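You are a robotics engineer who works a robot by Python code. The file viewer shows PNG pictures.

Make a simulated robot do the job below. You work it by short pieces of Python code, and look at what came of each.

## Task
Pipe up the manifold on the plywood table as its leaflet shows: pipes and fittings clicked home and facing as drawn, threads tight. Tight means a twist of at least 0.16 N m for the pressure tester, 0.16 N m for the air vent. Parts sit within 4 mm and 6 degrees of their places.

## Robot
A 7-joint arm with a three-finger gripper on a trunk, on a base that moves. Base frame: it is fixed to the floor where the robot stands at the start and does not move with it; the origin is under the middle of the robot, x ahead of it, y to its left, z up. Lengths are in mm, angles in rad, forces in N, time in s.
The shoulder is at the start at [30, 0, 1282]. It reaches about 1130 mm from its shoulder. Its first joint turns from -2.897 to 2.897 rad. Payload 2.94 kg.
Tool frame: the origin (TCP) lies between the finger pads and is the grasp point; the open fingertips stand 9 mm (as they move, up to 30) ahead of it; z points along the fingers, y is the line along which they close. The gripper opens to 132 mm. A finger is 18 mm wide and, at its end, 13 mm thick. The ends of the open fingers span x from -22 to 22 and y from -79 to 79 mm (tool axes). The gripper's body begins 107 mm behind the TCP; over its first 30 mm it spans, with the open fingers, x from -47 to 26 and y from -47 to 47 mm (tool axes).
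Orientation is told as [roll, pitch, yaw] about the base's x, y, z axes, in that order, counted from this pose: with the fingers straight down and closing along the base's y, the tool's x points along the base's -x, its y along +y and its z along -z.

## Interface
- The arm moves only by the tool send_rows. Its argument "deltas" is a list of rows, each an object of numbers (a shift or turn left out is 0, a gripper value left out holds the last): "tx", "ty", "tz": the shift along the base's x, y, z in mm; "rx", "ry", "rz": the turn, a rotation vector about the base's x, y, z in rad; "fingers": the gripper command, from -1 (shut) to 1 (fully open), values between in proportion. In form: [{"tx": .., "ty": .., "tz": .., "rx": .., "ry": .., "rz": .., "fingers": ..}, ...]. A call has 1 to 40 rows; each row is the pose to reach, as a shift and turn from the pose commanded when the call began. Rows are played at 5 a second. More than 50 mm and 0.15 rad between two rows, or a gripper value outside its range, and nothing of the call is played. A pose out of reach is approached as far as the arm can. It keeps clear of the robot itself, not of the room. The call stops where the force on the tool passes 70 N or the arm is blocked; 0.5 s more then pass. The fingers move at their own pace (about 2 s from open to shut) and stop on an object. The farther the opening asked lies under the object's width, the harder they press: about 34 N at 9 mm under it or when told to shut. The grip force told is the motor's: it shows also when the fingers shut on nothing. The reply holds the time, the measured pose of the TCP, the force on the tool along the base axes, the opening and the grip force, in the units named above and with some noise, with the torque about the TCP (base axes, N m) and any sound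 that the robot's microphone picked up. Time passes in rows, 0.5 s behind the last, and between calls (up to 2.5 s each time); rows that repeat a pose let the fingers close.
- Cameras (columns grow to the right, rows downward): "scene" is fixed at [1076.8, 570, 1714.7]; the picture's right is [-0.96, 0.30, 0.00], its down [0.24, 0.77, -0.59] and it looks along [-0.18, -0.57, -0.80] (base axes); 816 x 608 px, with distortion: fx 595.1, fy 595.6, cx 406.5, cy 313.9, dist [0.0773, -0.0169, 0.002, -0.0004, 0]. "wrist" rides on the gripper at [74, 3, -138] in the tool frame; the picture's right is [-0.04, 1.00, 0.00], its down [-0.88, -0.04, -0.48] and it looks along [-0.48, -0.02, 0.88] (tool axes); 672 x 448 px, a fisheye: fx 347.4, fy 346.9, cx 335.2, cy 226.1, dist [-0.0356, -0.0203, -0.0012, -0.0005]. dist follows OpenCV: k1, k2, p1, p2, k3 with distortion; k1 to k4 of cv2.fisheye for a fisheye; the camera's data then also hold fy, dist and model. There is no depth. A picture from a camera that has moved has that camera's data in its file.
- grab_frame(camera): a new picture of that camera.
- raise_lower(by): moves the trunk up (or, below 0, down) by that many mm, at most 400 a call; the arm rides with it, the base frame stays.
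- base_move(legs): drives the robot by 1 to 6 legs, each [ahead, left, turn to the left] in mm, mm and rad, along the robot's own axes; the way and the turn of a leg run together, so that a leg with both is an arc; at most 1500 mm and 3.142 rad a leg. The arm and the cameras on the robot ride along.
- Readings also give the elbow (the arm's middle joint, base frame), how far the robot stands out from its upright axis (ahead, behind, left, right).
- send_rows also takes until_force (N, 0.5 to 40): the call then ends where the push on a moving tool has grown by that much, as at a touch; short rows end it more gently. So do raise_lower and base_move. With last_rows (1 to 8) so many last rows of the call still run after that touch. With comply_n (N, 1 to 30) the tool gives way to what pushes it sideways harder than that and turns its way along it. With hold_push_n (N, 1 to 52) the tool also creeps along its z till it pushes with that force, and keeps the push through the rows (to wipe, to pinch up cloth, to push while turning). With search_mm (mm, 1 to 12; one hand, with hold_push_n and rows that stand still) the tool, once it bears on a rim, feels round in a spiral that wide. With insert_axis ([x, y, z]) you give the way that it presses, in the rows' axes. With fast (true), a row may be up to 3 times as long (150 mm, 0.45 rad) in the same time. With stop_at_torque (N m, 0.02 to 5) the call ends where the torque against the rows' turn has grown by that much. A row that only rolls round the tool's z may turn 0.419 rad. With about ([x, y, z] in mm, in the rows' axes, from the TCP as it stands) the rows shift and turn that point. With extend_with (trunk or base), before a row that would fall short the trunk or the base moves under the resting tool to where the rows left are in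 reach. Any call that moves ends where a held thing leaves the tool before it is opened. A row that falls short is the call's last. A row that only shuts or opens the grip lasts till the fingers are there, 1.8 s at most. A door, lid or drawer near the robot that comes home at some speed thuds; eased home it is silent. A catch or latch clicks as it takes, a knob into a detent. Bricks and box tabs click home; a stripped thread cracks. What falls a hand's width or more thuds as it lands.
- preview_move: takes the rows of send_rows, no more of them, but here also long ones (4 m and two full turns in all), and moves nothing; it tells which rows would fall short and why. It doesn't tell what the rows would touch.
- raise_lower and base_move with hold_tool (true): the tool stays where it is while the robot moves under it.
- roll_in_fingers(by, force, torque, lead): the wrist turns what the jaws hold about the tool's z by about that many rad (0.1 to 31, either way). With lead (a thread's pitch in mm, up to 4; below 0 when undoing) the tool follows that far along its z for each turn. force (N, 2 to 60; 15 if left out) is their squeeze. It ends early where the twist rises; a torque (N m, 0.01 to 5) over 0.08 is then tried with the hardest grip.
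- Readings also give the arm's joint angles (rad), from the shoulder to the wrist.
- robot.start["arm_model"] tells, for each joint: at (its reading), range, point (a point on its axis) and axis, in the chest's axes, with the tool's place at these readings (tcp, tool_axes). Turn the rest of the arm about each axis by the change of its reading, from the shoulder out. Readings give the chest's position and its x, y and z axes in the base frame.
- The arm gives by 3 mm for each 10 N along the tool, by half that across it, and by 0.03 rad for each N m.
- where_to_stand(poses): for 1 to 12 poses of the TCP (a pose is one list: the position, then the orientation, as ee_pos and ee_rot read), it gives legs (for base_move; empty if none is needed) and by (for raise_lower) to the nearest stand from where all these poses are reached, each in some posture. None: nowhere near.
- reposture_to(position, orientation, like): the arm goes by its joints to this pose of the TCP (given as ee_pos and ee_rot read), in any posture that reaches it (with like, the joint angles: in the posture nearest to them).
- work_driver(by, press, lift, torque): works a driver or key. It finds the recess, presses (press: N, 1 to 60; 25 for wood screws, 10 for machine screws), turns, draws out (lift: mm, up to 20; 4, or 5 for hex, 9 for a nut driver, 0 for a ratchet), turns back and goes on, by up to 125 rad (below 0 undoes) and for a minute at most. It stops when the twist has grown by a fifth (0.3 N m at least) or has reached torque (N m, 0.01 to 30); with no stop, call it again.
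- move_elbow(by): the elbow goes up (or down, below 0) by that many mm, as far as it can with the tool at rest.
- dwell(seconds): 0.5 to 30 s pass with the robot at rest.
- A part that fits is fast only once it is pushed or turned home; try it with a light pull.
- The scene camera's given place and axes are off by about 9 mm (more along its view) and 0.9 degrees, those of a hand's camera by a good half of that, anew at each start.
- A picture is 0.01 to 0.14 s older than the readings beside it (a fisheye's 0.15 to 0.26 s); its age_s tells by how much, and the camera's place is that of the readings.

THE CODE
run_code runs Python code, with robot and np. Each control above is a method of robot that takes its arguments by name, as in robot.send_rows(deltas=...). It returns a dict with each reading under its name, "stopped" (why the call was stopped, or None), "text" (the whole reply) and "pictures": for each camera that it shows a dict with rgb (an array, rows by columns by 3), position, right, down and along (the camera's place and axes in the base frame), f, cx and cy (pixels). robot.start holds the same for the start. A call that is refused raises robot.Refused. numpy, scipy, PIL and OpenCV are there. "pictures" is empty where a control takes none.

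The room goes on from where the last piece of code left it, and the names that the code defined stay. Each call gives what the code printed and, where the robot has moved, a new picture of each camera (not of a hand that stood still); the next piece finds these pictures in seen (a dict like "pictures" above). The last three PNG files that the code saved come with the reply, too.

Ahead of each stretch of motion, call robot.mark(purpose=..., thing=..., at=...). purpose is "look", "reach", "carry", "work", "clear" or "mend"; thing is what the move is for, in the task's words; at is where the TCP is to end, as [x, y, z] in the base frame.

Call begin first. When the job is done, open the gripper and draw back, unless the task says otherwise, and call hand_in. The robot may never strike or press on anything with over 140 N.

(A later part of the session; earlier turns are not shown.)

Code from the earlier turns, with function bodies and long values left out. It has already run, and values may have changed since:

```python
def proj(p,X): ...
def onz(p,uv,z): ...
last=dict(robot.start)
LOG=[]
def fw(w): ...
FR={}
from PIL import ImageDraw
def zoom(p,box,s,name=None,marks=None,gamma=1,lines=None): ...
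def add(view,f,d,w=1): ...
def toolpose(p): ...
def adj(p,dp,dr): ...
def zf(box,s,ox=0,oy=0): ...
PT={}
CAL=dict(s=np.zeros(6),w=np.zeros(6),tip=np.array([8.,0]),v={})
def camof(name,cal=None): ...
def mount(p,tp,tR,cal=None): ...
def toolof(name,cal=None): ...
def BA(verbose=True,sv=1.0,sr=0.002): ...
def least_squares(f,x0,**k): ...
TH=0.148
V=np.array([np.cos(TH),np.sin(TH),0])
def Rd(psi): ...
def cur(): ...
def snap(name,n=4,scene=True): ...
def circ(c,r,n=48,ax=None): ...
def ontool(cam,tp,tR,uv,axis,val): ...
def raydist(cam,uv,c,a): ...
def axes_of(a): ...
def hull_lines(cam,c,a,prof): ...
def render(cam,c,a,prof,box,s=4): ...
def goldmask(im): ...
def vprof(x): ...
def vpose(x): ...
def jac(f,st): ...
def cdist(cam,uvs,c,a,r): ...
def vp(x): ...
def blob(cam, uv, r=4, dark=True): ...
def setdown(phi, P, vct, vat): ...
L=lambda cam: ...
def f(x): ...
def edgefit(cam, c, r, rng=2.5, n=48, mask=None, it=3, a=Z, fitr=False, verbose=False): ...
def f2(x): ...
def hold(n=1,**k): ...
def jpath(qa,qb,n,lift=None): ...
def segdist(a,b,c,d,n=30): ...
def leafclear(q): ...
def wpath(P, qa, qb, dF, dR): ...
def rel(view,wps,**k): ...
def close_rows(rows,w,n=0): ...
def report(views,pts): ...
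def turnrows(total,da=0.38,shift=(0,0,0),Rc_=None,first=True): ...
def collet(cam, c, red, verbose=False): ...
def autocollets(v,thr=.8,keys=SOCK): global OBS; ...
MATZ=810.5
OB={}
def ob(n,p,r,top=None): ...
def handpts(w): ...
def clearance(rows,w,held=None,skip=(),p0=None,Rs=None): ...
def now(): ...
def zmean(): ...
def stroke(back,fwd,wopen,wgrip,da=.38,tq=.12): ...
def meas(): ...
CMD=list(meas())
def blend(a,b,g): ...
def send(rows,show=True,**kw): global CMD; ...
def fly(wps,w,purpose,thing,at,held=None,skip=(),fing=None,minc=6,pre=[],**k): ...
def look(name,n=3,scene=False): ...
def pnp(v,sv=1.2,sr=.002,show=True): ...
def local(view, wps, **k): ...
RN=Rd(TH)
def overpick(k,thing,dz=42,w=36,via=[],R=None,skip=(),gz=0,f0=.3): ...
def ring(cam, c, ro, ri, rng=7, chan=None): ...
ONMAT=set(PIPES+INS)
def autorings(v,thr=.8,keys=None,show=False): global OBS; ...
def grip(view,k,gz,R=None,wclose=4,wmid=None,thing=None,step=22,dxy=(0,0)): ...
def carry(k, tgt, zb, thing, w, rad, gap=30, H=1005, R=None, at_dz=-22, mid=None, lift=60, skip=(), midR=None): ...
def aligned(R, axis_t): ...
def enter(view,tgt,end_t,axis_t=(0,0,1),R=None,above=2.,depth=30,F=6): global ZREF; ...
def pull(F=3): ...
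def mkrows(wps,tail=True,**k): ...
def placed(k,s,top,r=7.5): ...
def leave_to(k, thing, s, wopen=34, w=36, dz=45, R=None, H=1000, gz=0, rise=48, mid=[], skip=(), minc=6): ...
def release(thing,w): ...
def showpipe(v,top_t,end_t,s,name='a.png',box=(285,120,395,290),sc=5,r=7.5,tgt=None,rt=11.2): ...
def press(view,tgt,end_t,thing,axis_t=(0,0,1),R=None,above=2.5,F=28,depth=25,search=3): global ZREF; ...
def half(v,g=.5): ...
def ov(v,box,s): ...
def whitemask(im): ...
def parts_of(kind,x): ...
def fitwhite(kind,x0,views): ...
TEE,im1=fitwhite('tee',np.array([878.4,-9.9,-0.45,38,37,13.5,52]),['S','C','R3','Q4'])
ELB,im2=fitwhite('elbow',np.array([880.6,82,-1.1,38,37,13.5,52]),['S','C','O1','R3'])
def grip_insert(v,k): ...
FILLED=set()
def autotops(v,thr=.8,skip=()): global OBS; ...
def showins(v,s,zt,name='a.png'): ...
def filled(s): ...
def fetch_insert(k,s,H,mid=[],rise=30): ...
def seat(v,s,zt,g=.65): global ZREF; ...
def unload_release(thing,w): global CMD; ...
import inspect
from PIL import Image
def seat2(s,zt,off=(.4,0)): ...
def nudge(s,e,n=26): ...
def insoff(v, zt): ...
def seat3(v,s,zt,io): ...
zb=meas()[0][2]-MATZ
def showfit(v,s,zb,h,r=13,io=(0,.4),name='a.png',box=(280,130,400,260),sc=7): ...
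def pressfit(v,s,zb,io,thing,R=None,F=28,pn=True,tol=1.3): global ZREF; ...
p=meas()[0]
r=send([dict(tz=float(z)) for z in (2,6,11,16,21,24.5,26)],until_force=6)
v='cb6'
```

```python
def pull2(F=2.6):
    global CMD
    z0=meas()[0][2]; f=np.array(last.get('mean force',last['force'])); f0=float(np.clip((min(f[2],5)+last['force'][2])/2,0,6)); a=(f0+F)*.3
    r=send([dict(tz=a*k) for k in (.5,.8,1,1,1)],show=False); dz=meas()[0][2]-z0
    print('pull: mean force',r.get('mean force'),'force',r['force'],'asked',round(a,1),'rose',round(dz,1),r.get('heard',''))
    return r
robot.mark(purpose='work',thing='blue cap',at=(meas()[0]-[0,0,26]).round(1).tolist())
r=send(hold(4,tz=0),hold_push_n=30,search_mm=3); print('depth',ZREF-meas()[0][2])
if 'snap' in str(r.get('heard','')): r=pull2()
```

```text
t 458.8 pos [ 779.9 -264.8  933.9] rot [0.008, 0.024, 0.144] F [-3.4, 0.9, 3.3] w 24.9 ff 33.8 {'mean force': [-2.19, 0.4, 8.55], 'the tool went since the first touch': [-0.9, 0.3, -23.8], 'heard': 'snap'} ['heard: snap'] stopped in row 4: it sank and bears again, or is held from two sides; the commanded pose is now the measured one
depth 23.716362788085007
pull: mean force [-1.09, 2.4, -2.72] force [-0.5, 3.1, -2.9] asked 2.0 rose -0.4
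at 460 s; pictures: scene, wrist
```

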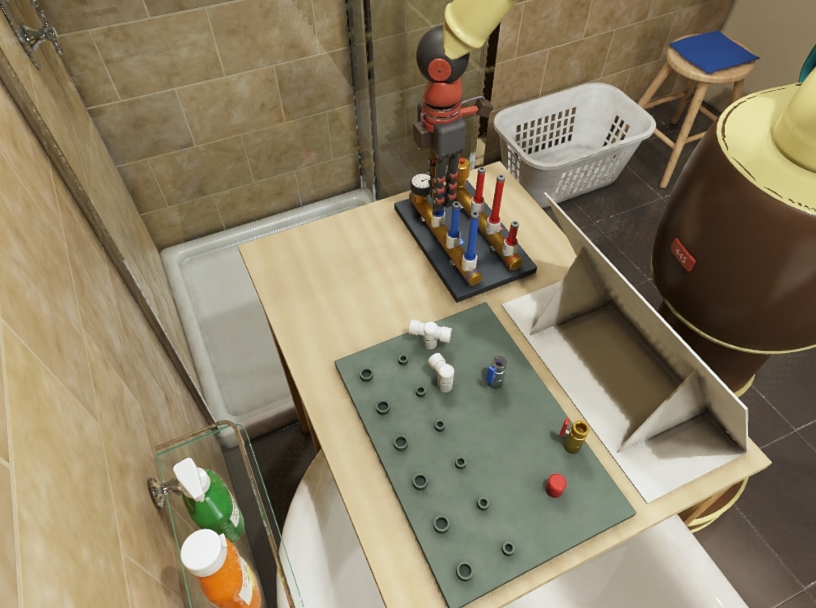

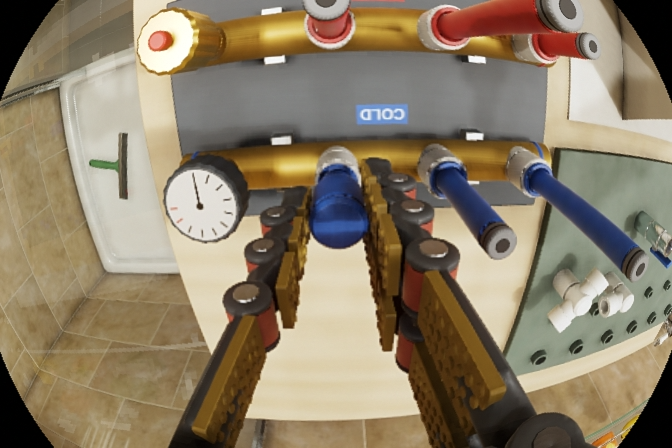

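```python
def viewsof(k,maxd=330):
    out=[]
    for v in CAL['v']:
        if v not in FR or FR[v]['rgb'].shape[1]!=672: continue
        Q=camof(v); uv=proj(Q,np.array([PT[k]]))[0]; d=np.linalg.norm(PT[k]-Q['position'])
        if 20<uv[0]<652 and 15<uv[1]<433 and d<maxd and np.hypot(uv[0]-335,uv[1]-226)<335: out.append((round(d),v,uv.round().tolist()))
    return sorted(out)
print(viewsof('vblue')); print(viewsof('vred'))
def crops(k,vs,name,half_=60,s=5,lines=None,dz=-25,ncol=3):
    ims=[]
    for v in vs:
        Q=camof(v); uv=proj(Q,np.array([PT[k]+[0,0,dz]]))[0]; b=(int(uv[0])-half_,int(uv[1])-half_,int(uv[0])+half_,int(uv[1])+half_)
        im=zoom(Q,b,s,gamma=.8,lines=None if lines is None else [proj(Q,np.array(L)) for L in lines]); ImageDraw.Draw(im).text((5,5),v+str(b),fill=(255,255,0)); ims.append(im)
    W=2*half_*s; M=Image.new('RGB',(W*min(ncol,len(ims)),W*((len(ims)+ncol-1)//ncol)))
    for i,im in enumerate(ims): M.paste(im,((i%ncol)*W,(i//ncol)*W))
    M.save(name)
crops('vblue',[x[1] for x in viewsof('vblue')[:6]],'a.png')
crops('vred',[x[1] for x in viewsof('vred')[:6]],'b.png')
```

```text
[(166, 'O1', [335.0, 66.0]), (204, 'cb1', [56.0, 139.0]), (294, 'F', [25.0, 183.0])]
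[(189, 'F', [192.0, 136.0]), (235, 'O1', [423.0, 313.0])]
at 460 s; pictures: a.png, b.png
```

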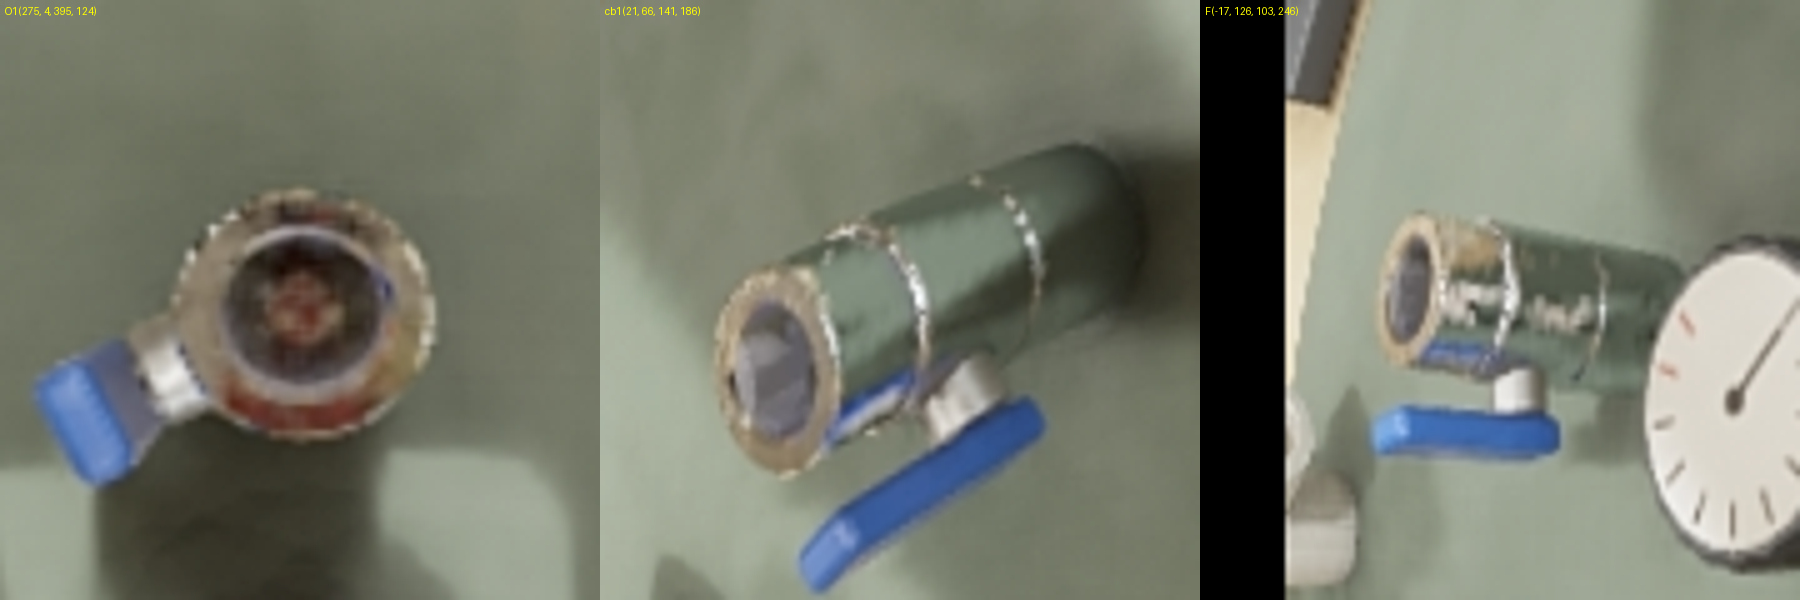

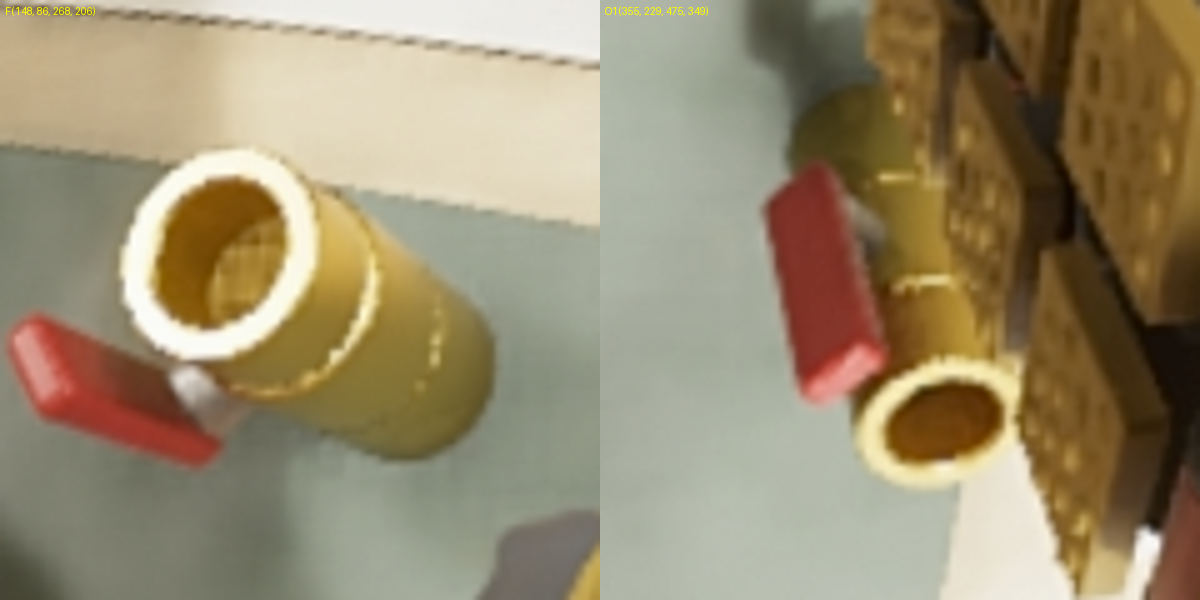

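```python
def ray(Q,uv):
    a=onz(Q,np.array(uv,float),800.); d=a-Q['position']; return Q['position'],d/np.linalg.norm(d)
def tri(obs):
    A=np.zeros((3,3)); b=np.zeros(3)
    for v,uv in obs:
        o,d=ray(camof(v),uv); M=np.eye(3)-np.outer(d,d); A+=M; b+=M@o
    X=np.linalg.solve(A,b); return X,[np.round(proj(camof(v),X[None])[0]-uv,1) for v,uv in obs]
cz=lambda o,x,y,s=5:(o[0]+x/s-.5,o[1]+y/s-.5)
for nm,T,Hh in (('blue',[('O1',cz((275,4),303,314)),('cb1',cz((21,66),178,370)),('F',cz((-17,126),211,291))],[('O1',cz((275,4),82,422)),('cb1',cz((21,66),230,552)),('F',cz((-17,126),192,432))]),
                ('red',[('F',cz((148,86),220,254)),('O1',cz((355,229),343,420))],[('F',cz((148,86),42,365)),('O1',cz((355,229),243,372))])):
    a,ra=tri(T); b,rb=tri(Hh); d=b-a; print(nm,a.round(1),ra,b.round(1),rb,'yaw',np.arctan2(d[1],d[0]),'r',np.hypot(*d[:2]),'dz',d[2])
    for (v,u1),(v,u2) in zip(T,Hh):
        d=onz(camof(v),np.array(u2),a[2]+ (b[2]-a[2]))-onz(camof(v),np.array(u1),a[2]); print('   ',v,np.arctan2(d[1],d[0]).round(3),np.hypot(*d[:2]).round(1))
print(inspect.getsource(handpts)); print(last['joint angles'])
```

```text
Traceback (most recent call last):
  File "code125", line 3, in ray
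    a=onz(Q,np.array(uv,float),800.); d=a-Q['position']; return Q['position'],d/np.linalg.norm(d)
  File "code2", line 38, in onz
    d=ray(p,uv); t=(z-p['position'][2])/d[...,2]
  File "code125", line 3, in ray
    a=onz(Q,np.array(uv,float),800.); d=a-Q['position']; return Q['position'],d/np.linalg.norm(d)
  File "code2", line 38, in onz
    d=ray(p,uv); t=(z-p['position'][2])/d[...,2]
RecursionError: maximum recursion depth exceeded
at 460 s; pictures: none, as the robot has not moved
```

```python
import linecache,re
allsrc={f'code{i}':''.join(linecache.getlines(f'code{i}')) for i in range(1,126)}
for m in re.finditer(r'^def (ray|tri)\(.*?(?=^\S)',allsrc['code2'],re.S|re.M): exec(m.group(0),globals())
for nm,T_,Hh in (('blue',[('O1',cz((275,4),303,314)),('cb1',cz((21,66),178,370)),('F',cz((-17,126),211,291))],[('O1',cz((275,4),82,422)),('cb1',cz((21,66),230,552)),('F',cz((-17,126),192,432))]),
                ('red',[('F',cz((148,86),220,254)),('O1',cz((355,229),343,420))],[('F',cz((148,86),42,365)),('O1',cz((355,229),243,372))])):
    a,ra=tri([(camof(v),np.array(u)) for v,u in T_]); b,rb=tri([(camof(v),np.array(u)) for v,u in Hh]); d=b-a; print(nm,a.round(1),ra,b.round(1),rb,'yaw',np.arctan2(d[1],d[0]),'r',np.hypot(*d[:2]),'dz',d[2])
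    for (v,u1),(v,u2) in zip(T_,Hh):
        d=onz(camof(v),np.array(u2),b[2])-onz(camof(v),np.array(u1),a[2]); print('   ',v,np.arctan2(d[1],d[0]).round(3),np.hypot(*d[:2]).round(1))
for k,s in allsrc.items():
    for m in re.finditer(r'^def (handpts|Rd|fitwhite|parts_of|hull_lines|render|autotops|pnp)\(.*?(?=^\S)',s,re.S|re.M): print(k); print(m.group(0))
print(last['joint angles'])
```

```text
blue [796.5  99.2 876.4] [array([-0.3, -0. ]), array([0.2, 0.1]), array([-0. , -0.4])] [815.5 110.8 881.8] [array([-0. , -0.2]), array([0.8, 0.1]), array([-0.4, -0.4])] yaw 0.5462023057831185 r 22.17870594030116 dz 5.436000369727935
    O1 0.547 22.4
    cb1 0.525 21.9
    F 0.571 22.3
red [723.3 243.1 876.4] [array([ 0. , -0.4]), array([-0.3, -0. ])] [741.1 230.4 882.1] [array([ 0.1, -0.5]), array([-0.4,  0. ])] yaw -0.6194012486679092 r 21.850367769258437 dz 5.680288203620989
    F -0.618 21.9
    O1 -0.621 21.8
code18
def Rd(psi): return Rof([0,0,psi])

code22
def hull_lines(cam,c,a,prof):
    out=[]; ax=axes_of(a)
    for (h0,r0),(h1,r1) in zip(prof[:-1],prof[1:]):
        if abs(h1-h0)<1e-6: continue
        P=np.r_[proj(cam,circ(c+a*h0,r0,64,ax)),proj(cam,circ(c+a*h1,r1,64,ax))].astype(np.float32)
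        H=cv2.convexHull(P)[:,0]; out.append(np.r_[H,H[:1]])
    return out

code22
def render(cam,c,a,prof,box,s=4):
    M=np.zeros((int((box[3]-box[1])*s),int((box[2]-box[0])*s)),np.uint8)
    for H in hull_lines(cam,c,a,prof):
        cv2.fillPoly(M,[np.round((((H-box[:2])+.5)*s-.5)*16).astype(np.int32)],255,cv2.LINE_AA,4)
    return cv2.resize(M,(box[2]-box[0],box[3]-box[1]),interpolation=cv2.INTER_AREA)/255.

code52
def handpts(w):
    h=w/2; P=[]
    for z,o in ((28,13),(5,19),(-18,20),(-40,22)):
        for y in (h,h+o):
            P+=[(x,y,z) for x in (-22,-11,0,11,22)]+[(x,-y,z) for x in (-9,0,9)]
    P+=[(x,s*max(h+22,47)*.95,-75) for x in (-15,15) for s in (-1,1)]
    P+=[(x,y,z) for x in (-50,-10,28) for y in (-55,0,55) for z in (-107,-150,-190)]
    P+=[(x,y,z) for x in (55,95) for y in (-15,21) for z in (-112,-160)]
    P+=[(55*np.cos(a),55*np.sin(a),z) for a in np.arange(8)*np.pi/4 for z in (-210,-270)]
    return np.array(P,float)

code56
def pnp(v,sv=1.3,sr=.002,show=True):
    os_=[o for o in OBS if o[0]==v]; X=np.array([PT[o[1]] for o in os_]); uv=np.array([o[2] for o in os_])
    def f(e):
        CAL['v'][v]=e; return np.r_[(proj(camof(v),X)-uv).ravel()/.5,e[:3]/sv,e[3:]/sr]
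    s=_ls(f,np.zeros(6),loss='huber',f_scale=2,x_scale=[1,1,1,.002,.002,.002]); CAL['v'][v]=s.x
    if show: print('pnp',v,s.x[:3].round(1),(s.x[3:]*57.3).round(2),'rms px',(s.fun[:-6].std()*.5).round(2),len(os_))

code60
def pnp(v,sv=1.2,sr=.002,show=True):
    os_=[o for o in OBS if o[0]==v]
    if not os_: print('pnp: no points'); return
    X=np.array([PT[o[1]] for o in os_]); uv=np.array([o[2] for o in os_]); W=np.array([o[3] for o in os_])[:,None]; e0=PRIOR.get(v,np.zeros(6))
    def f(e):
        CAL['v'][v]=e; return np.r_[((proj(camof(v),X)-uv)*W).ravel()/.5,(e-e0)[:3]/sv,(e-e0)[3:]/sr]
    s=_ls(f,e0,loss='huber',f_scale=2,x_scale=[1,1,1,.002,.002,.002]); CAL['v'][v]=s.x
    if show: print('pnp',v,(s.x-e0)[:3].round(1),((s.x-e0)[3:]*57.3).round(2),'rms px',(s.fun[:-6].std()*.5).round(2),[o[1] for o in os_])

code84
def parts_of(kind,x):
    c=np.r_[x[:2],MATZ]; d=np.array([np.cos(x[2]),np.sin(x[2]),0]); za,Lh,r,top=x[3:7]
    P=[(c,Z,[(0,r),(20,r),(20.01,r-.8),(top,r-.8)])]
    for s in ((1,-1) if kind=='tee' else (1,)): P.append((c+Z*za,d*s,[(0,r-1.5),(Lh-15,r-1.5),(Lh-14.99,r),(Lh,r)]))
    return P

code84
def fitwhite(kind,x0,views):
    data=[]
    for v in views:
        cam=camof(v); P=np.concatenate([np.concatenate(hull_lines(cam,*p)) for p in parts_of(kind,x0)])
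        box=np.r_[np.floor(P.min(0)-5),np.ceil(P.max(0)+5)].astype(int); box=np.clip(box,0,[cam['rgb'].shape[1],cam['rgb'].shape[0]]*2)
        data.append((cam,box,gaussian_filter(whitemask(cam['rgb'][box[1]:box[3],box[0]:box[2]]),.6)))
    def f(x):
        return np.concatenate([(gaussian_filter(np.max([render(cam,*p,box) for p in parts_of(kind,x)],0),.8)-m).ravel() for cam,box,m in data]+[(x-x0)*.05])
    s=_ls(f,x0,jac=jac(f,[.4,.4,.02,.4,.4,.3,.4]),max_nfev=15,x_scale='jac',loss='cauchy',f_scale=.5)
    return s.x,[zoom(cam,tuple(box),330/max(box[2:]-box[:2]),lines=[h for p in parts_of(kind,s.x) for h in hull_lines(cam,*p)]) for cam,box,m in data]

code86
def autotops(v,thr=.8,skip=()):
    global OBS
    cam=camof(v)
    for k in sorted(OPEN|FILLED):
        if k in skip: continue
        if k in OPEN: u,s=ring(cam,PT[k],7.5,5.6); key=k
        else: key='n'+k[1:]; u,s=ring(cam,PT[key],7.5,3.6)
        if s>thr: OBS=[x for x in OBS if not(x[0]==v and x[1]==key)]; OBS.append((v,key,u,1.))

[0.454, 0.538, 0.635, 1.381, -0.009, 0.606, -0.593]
at 460 s; pictures: none, as the robot has not moved
```

```python
def fitted(s,top,r=14):
    FILLED.discard('t'+s); ob('p'+s,PT[s],r,top)
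def let_go(thing,w):
    global CMD
    robot.mark(purpose='clear',thing=thing,at=(meas()[0]+[0,0,45]).round(1).tolist())
    r=send([dict(fingers=fw(w))],show=False); CMD=list(meas()); print('opened',r['width'],r['force'],r.get('heard','')); return r
PT['vblue']=np.array([796.5,99.2,876.4]); PT['vred']=np.array([723.3,243.1,876.4]); HY={'vblue':.546,'vred':-.62}
for k in HY:
    ob(k,PT[k],14,877); ob(k+'h',PT[k]+22*np.array([np.cos(HY[k]),np.sin(HY[k]),0]),7,882)
fitted('c1',928)
ps=HY['vblue']-np.pi; p=PT['vblue']; tp,tR=meas()
def path_vb(tp,tR): return [(tp+[0,0,48],tR),([835,-225,1005],Rd(-.35)),([845,-90,1005],Rd(-1.2)),([p[0]+3,p[1]-15,965],Rd(ps+.12)),([p[0],p[1],p[2]+45],Rd(ps))]
rows=mkrows(path_vb(tp,tR),p0=tp,Rs=tR,astep=.14); print(len(rows)); clearance(rows,42,None,('pc1','c1'),tp,tR); print(robot.preview_move(deltas=rows)['text'])
```

```text
25
clearance [('pc2', 15), ('vblue', 18), ('vblueh', 18), ('gauge', 22)]
every row is in reach
at 460 s; pictures: scene, wrist
```

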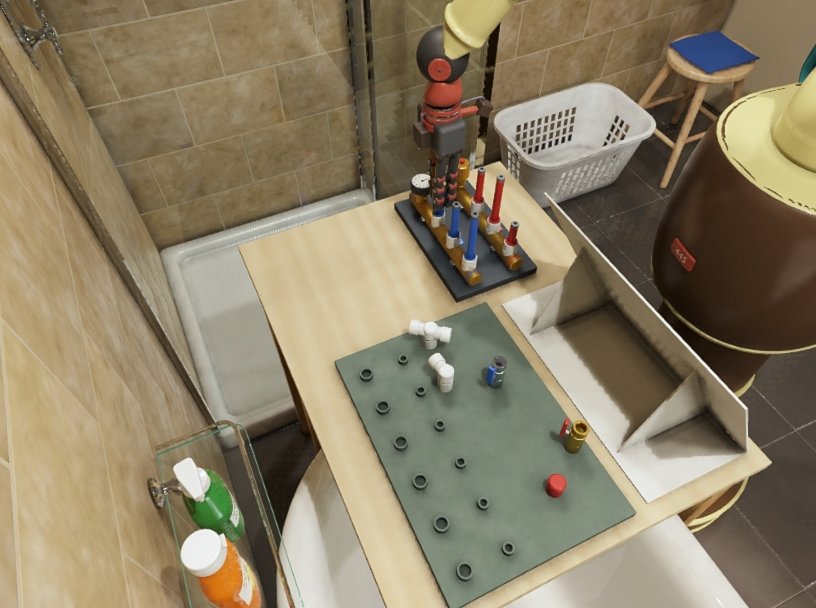

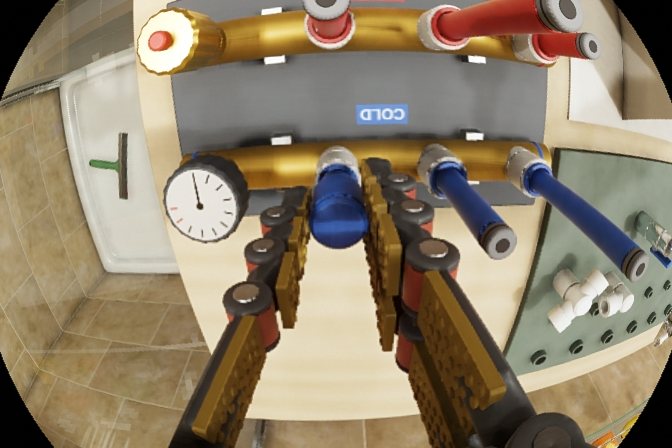

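```python
let_go('blue cap',40)
fly(path_vb(*CMD),42,'reach','blue valve',p+[0,0,-2],skip=('pc1','c1'),fing=(fw(42),.5))
def valvelines(c,yaw,top=None):
    d=np.array([np.cos(yaw),np.sin(yaw),0]); n=np.array([-d[1],d[0],0])
    hb=[c+d*a+n*b+[0,0,5.5] for a,b in ((19.5,-6.3),(24.7,-6.3),(24.7,6.3),(19.5,6.3),(19.5,-6.3))]
    return [circ(c,12.6),circ(c,8),circ(c-[0,0,66],12.6),np.array(hb),np.array(hb)-[0,0,44]]
v='vb1'; look(v); Q=camof(v)
zoom(Q,(280,90,400,230),7,'a.png',gamma=.8,lines=[proj(Q,L) for L in valvelines(p,HY['vblue'])]); print(last['joint angles'])
```

```text
opened 40.2 [-0.3, 0.3, 0.3] 
clearance [('pc2', 16), ('vblue', 18), ('vblueh', 18), ('gauge', 22)]
t 467.0 pos [797.2  97.6 921.4] rot [-0.009, 0.0, -2.592] F [-0.2, 0.2, -0.1] w 42.0 ff 0.2   
[-0.171, 0.469, 0.693, 1.475, 0.017, 0.499, 2.745]
at 467 s; pictures: scene, wrist, a.png
```

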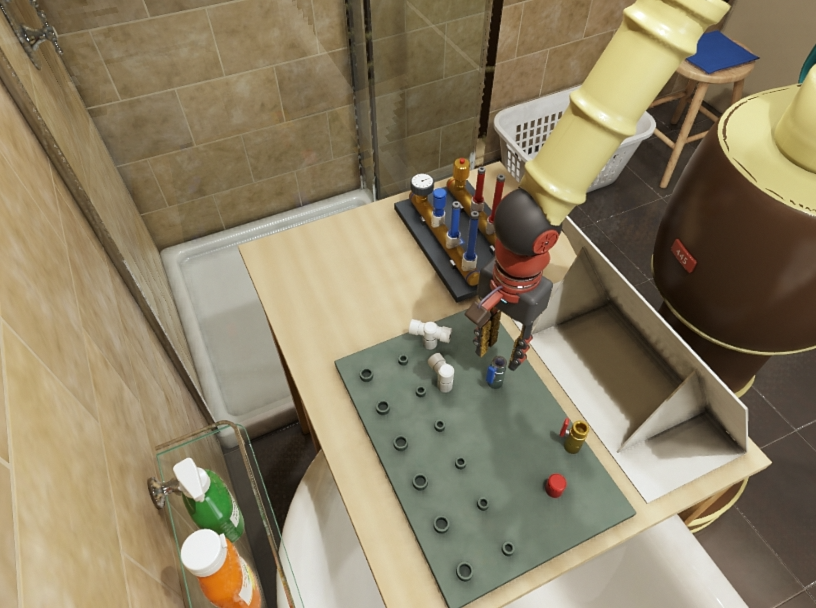

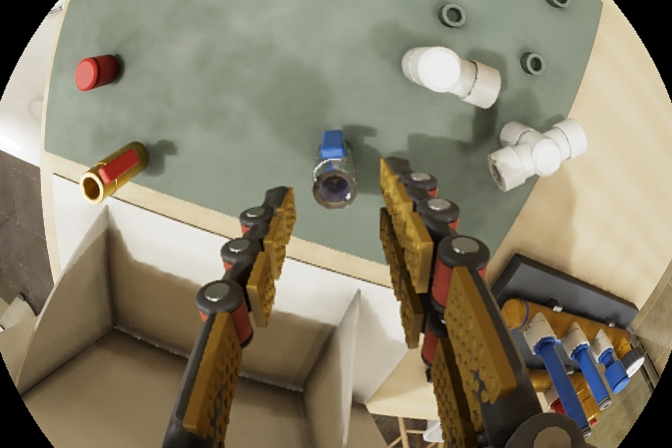

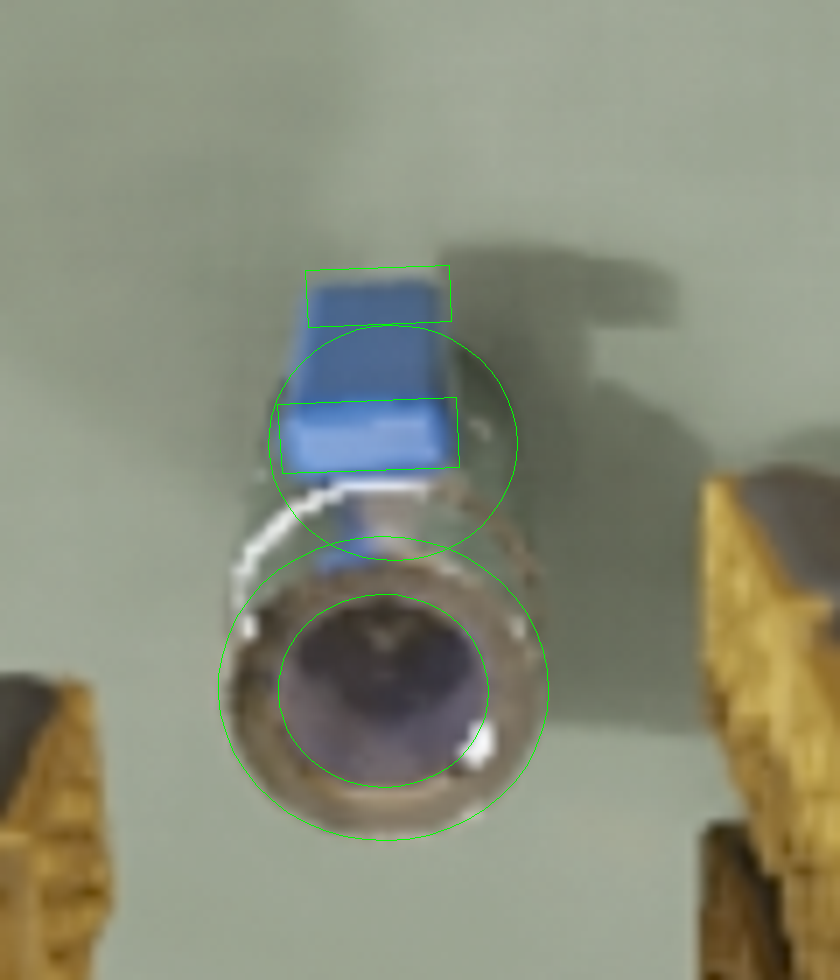

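```python
r,tgt=grip('vb1','vblue',-2,R=Rd(ps),wclose=12,wmid=36)
zb=meas()[0][2]-MATZ; print('lower end at',zb)
def inhand_valve(v,zb,io=(0,.4),dyaw=0,name='a.png'):
    Q=camof(v); tp,tR=toolof(v); F_=lambda L:proj(Q,tp+(np.array(L)*[1,-1,-1])@tR.T)
    c=np.array([io[0],-io[1],-(zb-66)])
    return zoom(Q,(280,110,400,270),6,name,gamma=.8,lines=[F_(L) for L in valvelines(c,-dyaw)])
look('vb2'); inhand_valve('vb2',zb)
```

```text
target [796.5  99.2 876.4] vs map [0. 0. 0.]
t 469.3 pos [794.6  98.9 873.3] rot [-0.001, 0.003, -2.601] F [-0.7, 0.4, -0.3] w 25.2 ff 33.9   
lower end at 62.813389430473876
at 469 s; pictures: scene, wrist, a.png
```

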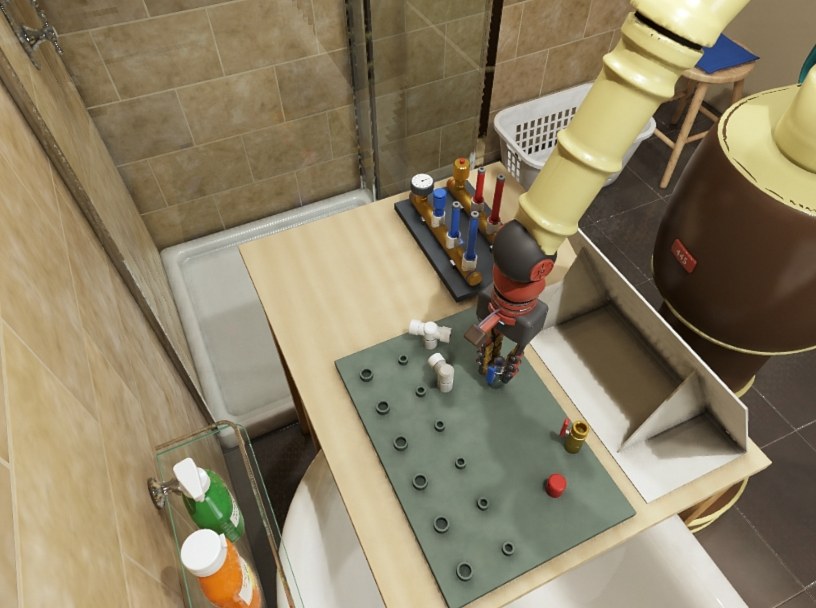

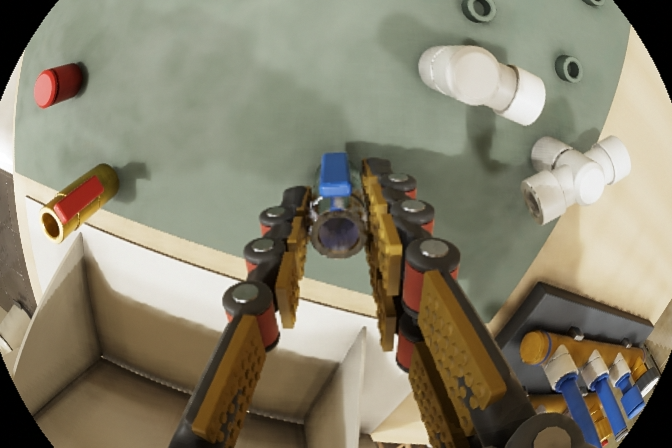

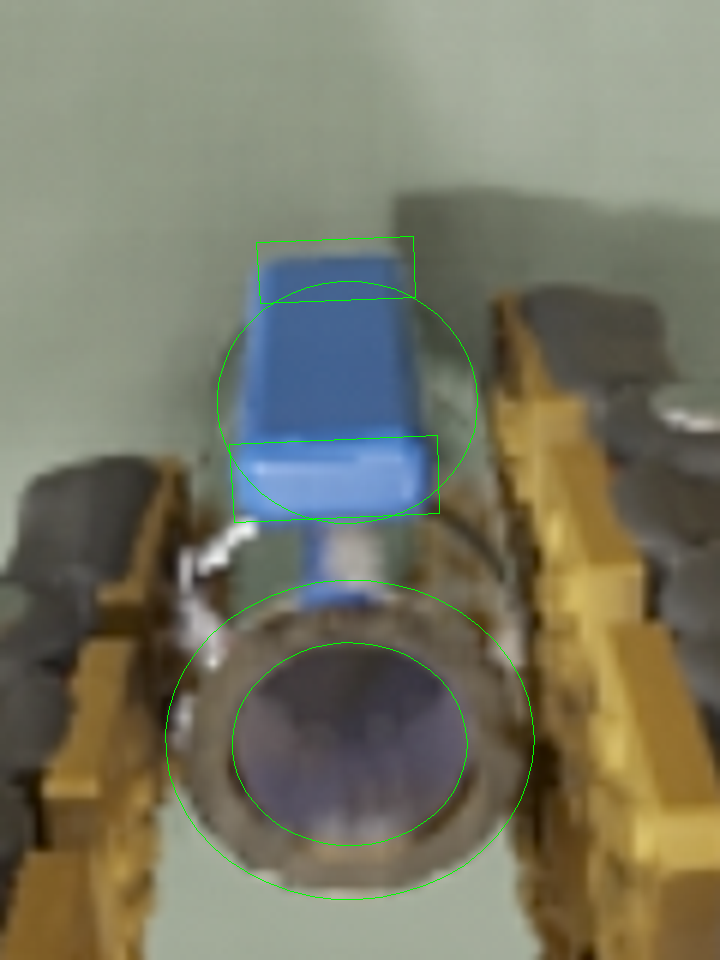

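```python
OB.pop('vblue',None); OB.pop('vblueh',None); ONMAT.discard('vblue')
tp,tR=CMD; t=PT['nc2']; zt_=t[2]+zb+14
wps=[(tp+[0,0,55],tR),([815,30,1000],Rd(ps+.75)),([830,-120,1045],Rd(-.65)),([t[0]+6,t[1]-1,1050],Rd(TH-.05)),([t[0],t[1],zt_],RN)]
fly(wps,26,'carry','blue valve',[t[0],t[1],t[2]+zb-24],held=(14,zb))
v='vb3'; look(v); autotops(v); pnp(v); print(meas()[0]-t); inhand_valve(v,zb,io=(-.3,.6))
```

```text
clearance [('pc2', 15), ('pc3', 28), ('elbow0', 38), ('elbow1', 44)]
t 475.5 pos [ 771.8 -201.3 1026.4] rot [-0.002, 0.002, 0.15] F [-0.1, 0.1, -1.1] w 25.2 ff 34.0   
pnp vb3 [-0.6 -0.3 -0.8] [-0.02 -0.02  0.02] rms px 0.18 ['nc3', 'nh1', 'nh3']
[ 1.58 -0.81 76.52]
at 475 s; pictures: scene, wrist, a.png
```

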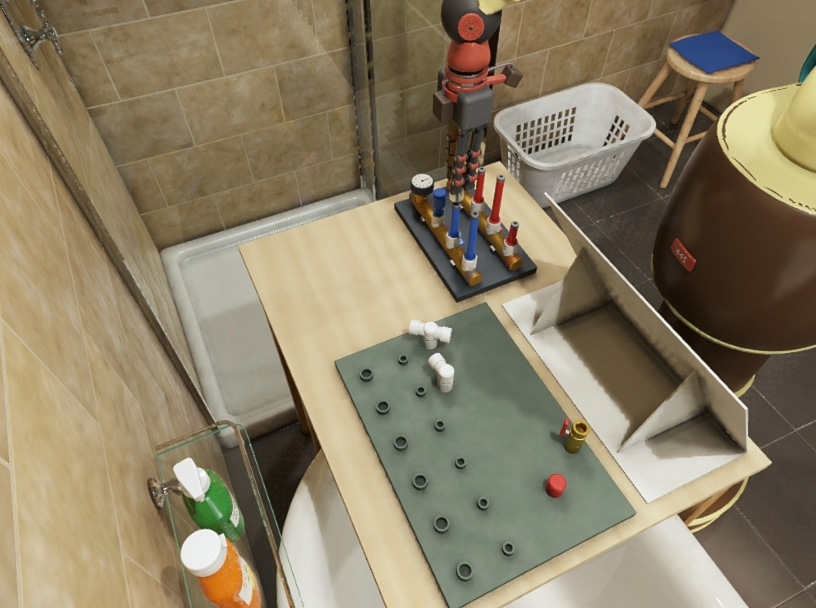

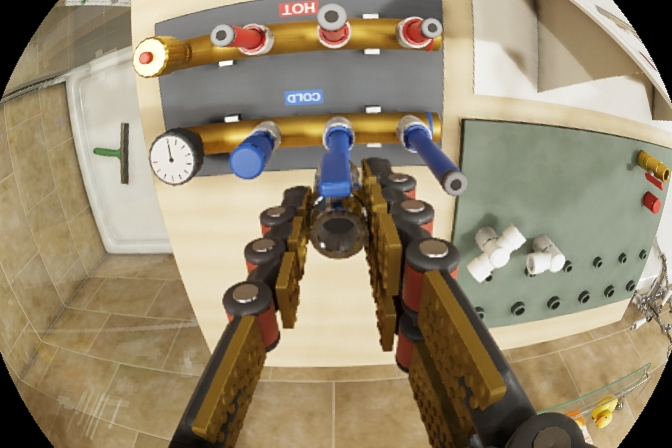

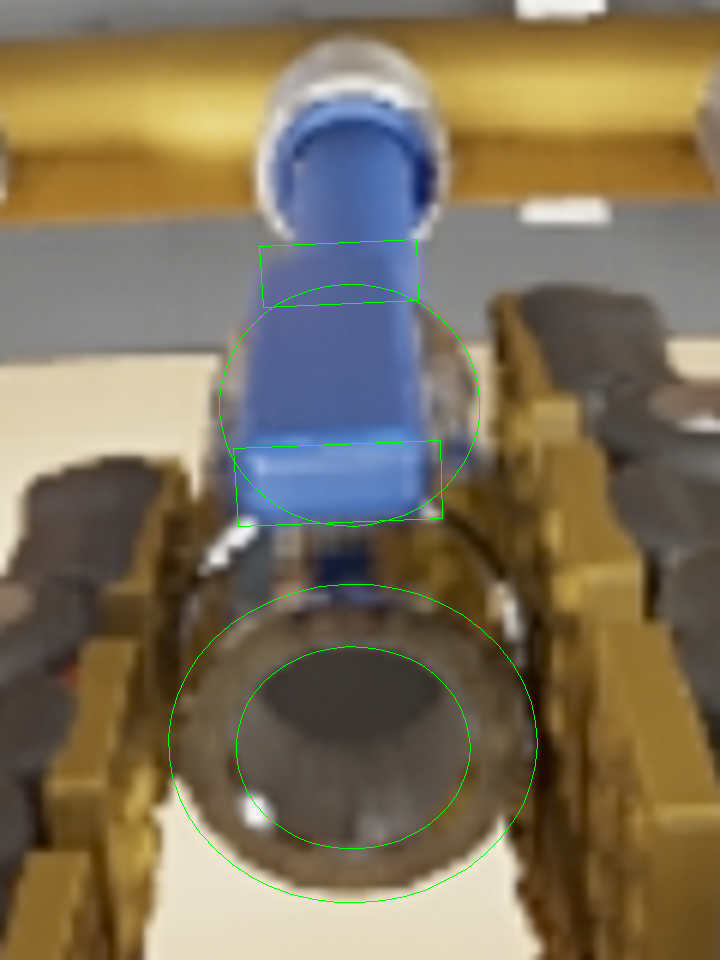

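```python
r,d=pressfit('vb4','c2',zb,(-.2,.2),'blue valve',R=Rd(TH-.012),F=30)
if 'snap' in str(r.get('heard','')): r=pull2()
look('vb5'); inhand_valve('vb5',zb,io=(-.3,.6))
```

```text
pnp vb4 [ 0.8 -0.  -0.7] [-0.02 -0.03  0.05] rms px 0.27 ['nc3', 'nh1', 'nh3']
left over [ 1.39  0.63 -0.31] [ 0.18  0.25 -2.57]
t 480.3 pos [ 771.1 -201.1  987.7] rot [0.01, 0.006, 0.138] F [-2.4, 0.5, 3.2] w 25.2 ff 33.9 {'mean force': [0.56, 0.31, 3.83], 'the tool went since the first touch': [1.4, -0.5, -0.8], 'heard': 'snap'} ['heard: snap'] stopped in row 4: it sank and bears again, or is held from two sides; the commanded pose is now the measured one
   depth 25.0 off [ 0.6 -0.9]
pull: mean force [-1.52, 1.21, -1.97] force [-1.7, 0.7, -2.8] asked 1.8 rose 0.4
at 481 s; pictures: scene, wrist, a.png
```

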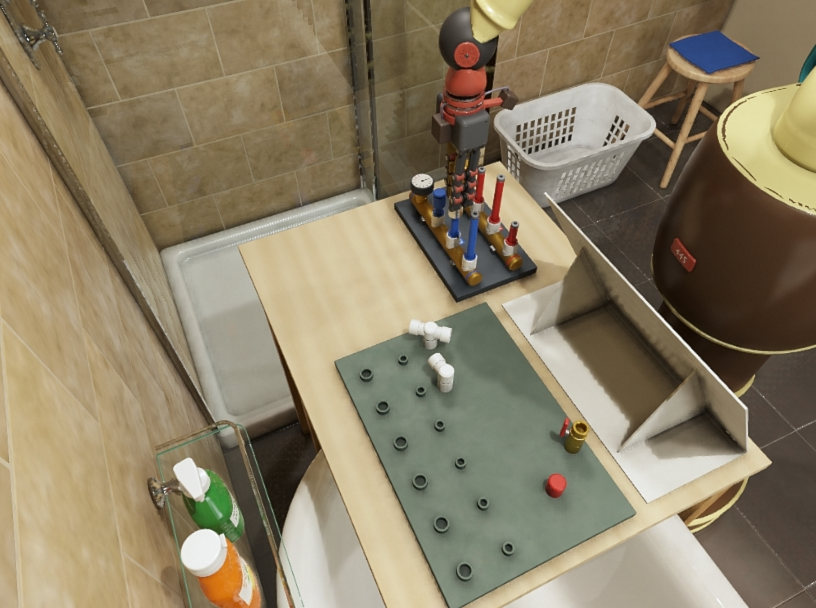

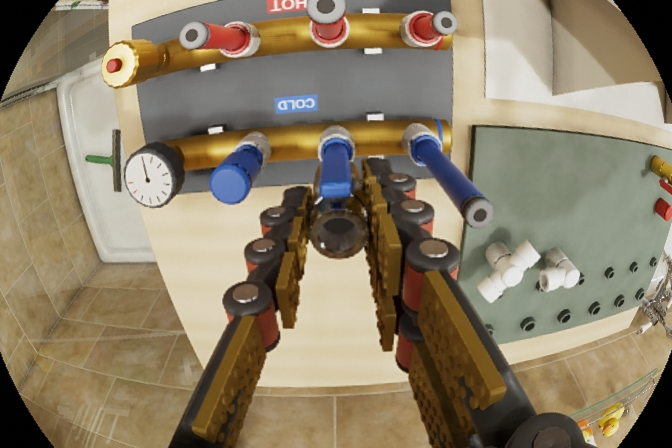

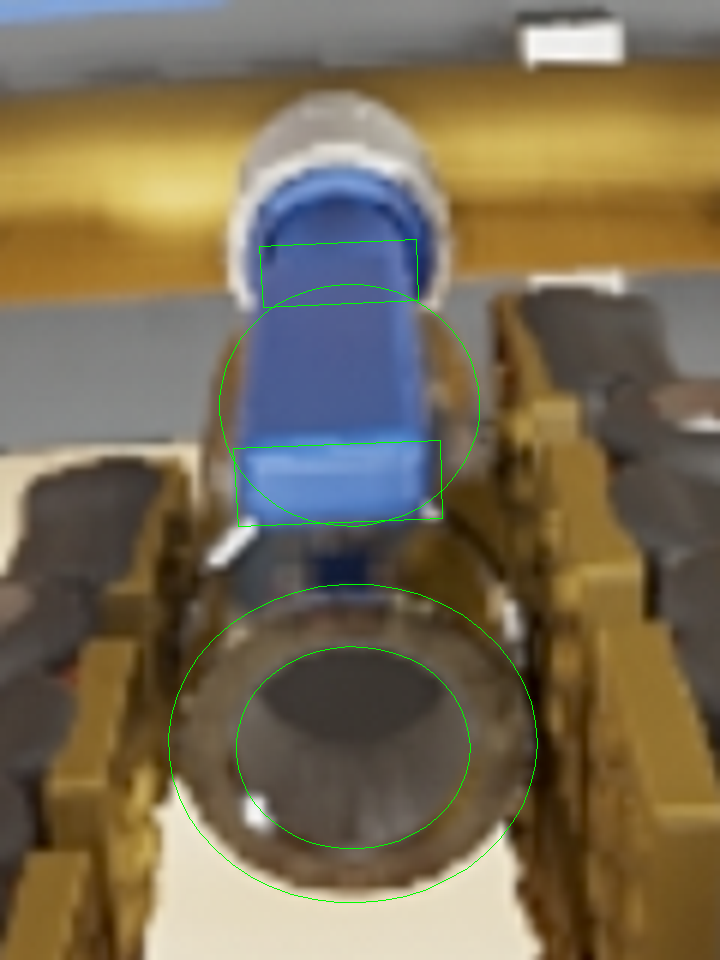

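```python
print(TEE,ELB)
xt,im1=fitwhite('tee',np.array(TEE,float),['vb1','vb2','i3g','i3a','I1b']); print(xt.round(3))
xe,im2=fitwhite('elbow',np.array(ELB,float),['vb1','vb2','i3g','i3a','I1b']); print(xe.round(3))
M=Image.new('RGB',(1700,680))
for i,im in enumerate(im1): M.paste(im,(i*340,0))
for i,im in enumerate(im2): M.paste(im,(i*340,340))
M.save('a.png')
```

```text
[879.94  -8.22  -0.58  44.22  36.44  10.34  54.72] [881.83  82.38  -1.33  43.02  35.78  12.3   53.45]
[879.6   -9.64  -0.6   44.27  35.59  12.19  53.54]
[881.91  81.05  -1.31  41.34  35.26  12.79  53.45]
at 481 s; pictures: a.png
```

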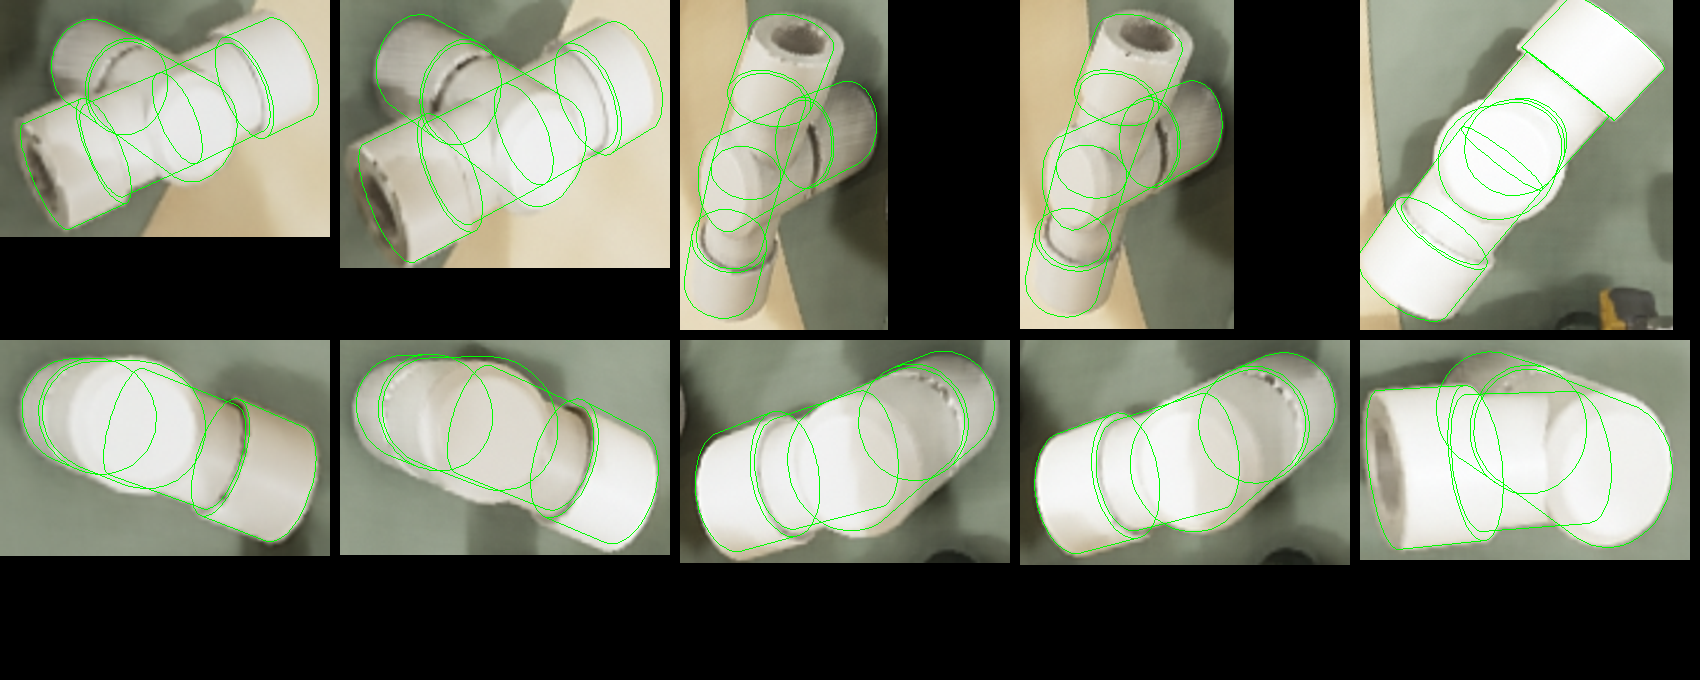

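```python
TEE=np.array([879.4,-9.2,-.60,43,35.6,12.6,53.5]); ELB=np.array([881.9,81.1,-1.31,42,35.4,12.7,53.5])
PT['tee']=np.array([TEE[0],TEE[1],MATZ+53.5]); PT['elbow']=np.array([ELB[0],ELB[1],MATZ+53.5])
for k in ['tee0','tee1','tee2','elbow0','elbow1']: OB.pop(k,None)
dv=lambda a:np.array([np.cos(a),np.sin(a),0])
for i,s_ in enumerate((-26,0,26)): ob('tee%d'%i,PT['tee']+s_*dv(TEE[2]),16 if s_ else 13,867)
for i,s_ in enumerate((0,26)): ob('elbow%d'%i,PT['elbow']+s_*dv(ELB[2]),16 if s_ else 13,867)
fitted('c2',991,13); ob('hc2',PT['c2']-22*V,7,997)
let_go('blue valve',40)
ps=TEE[2]+np.pi; p=PT['tee']; tp,tR=CMD
wps=[(tp+[0,0,55],tR),([800,-170,1050],Rd(.55)),([860,-70,1010],Rd(1.6)),([p[0]-1,p[1]-5,945],Rd(ps-.1)),([p[0],p[1],p[2]+45],Rd(ps))]
fly(wps,42,'reach','tee',p+[0,0,-2],skip=('c2',),fing=(fw(42),.5))
v='te1'; look(v); Q=camof(v)
zoom(Q,(260,80,420,270),5,'a.png',gamma=1.3,lines=[h for q in parts_of('tee',TEE) for h in hull_lines(Q,*q)]); print(last['joint angles'])
```

```text
opened 40.2 [0.2, 0.3, 0.9] 
clearance [('pc2', 7), ('hc2', 14), ('tee2', 15), ('tee0', 15)]
t 488.3 pos [879.4  -9.5 908.2] rot [-0.001, -0.003, 2.541] F [-1.5, -0.5, 0.0] w 42.4 ff 0.0   
[0.016, 0.648, 0.604, 1.276, 0.007, 0.611, -2.564]
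at 488 s; pictures: scene, wrist, a.png
```

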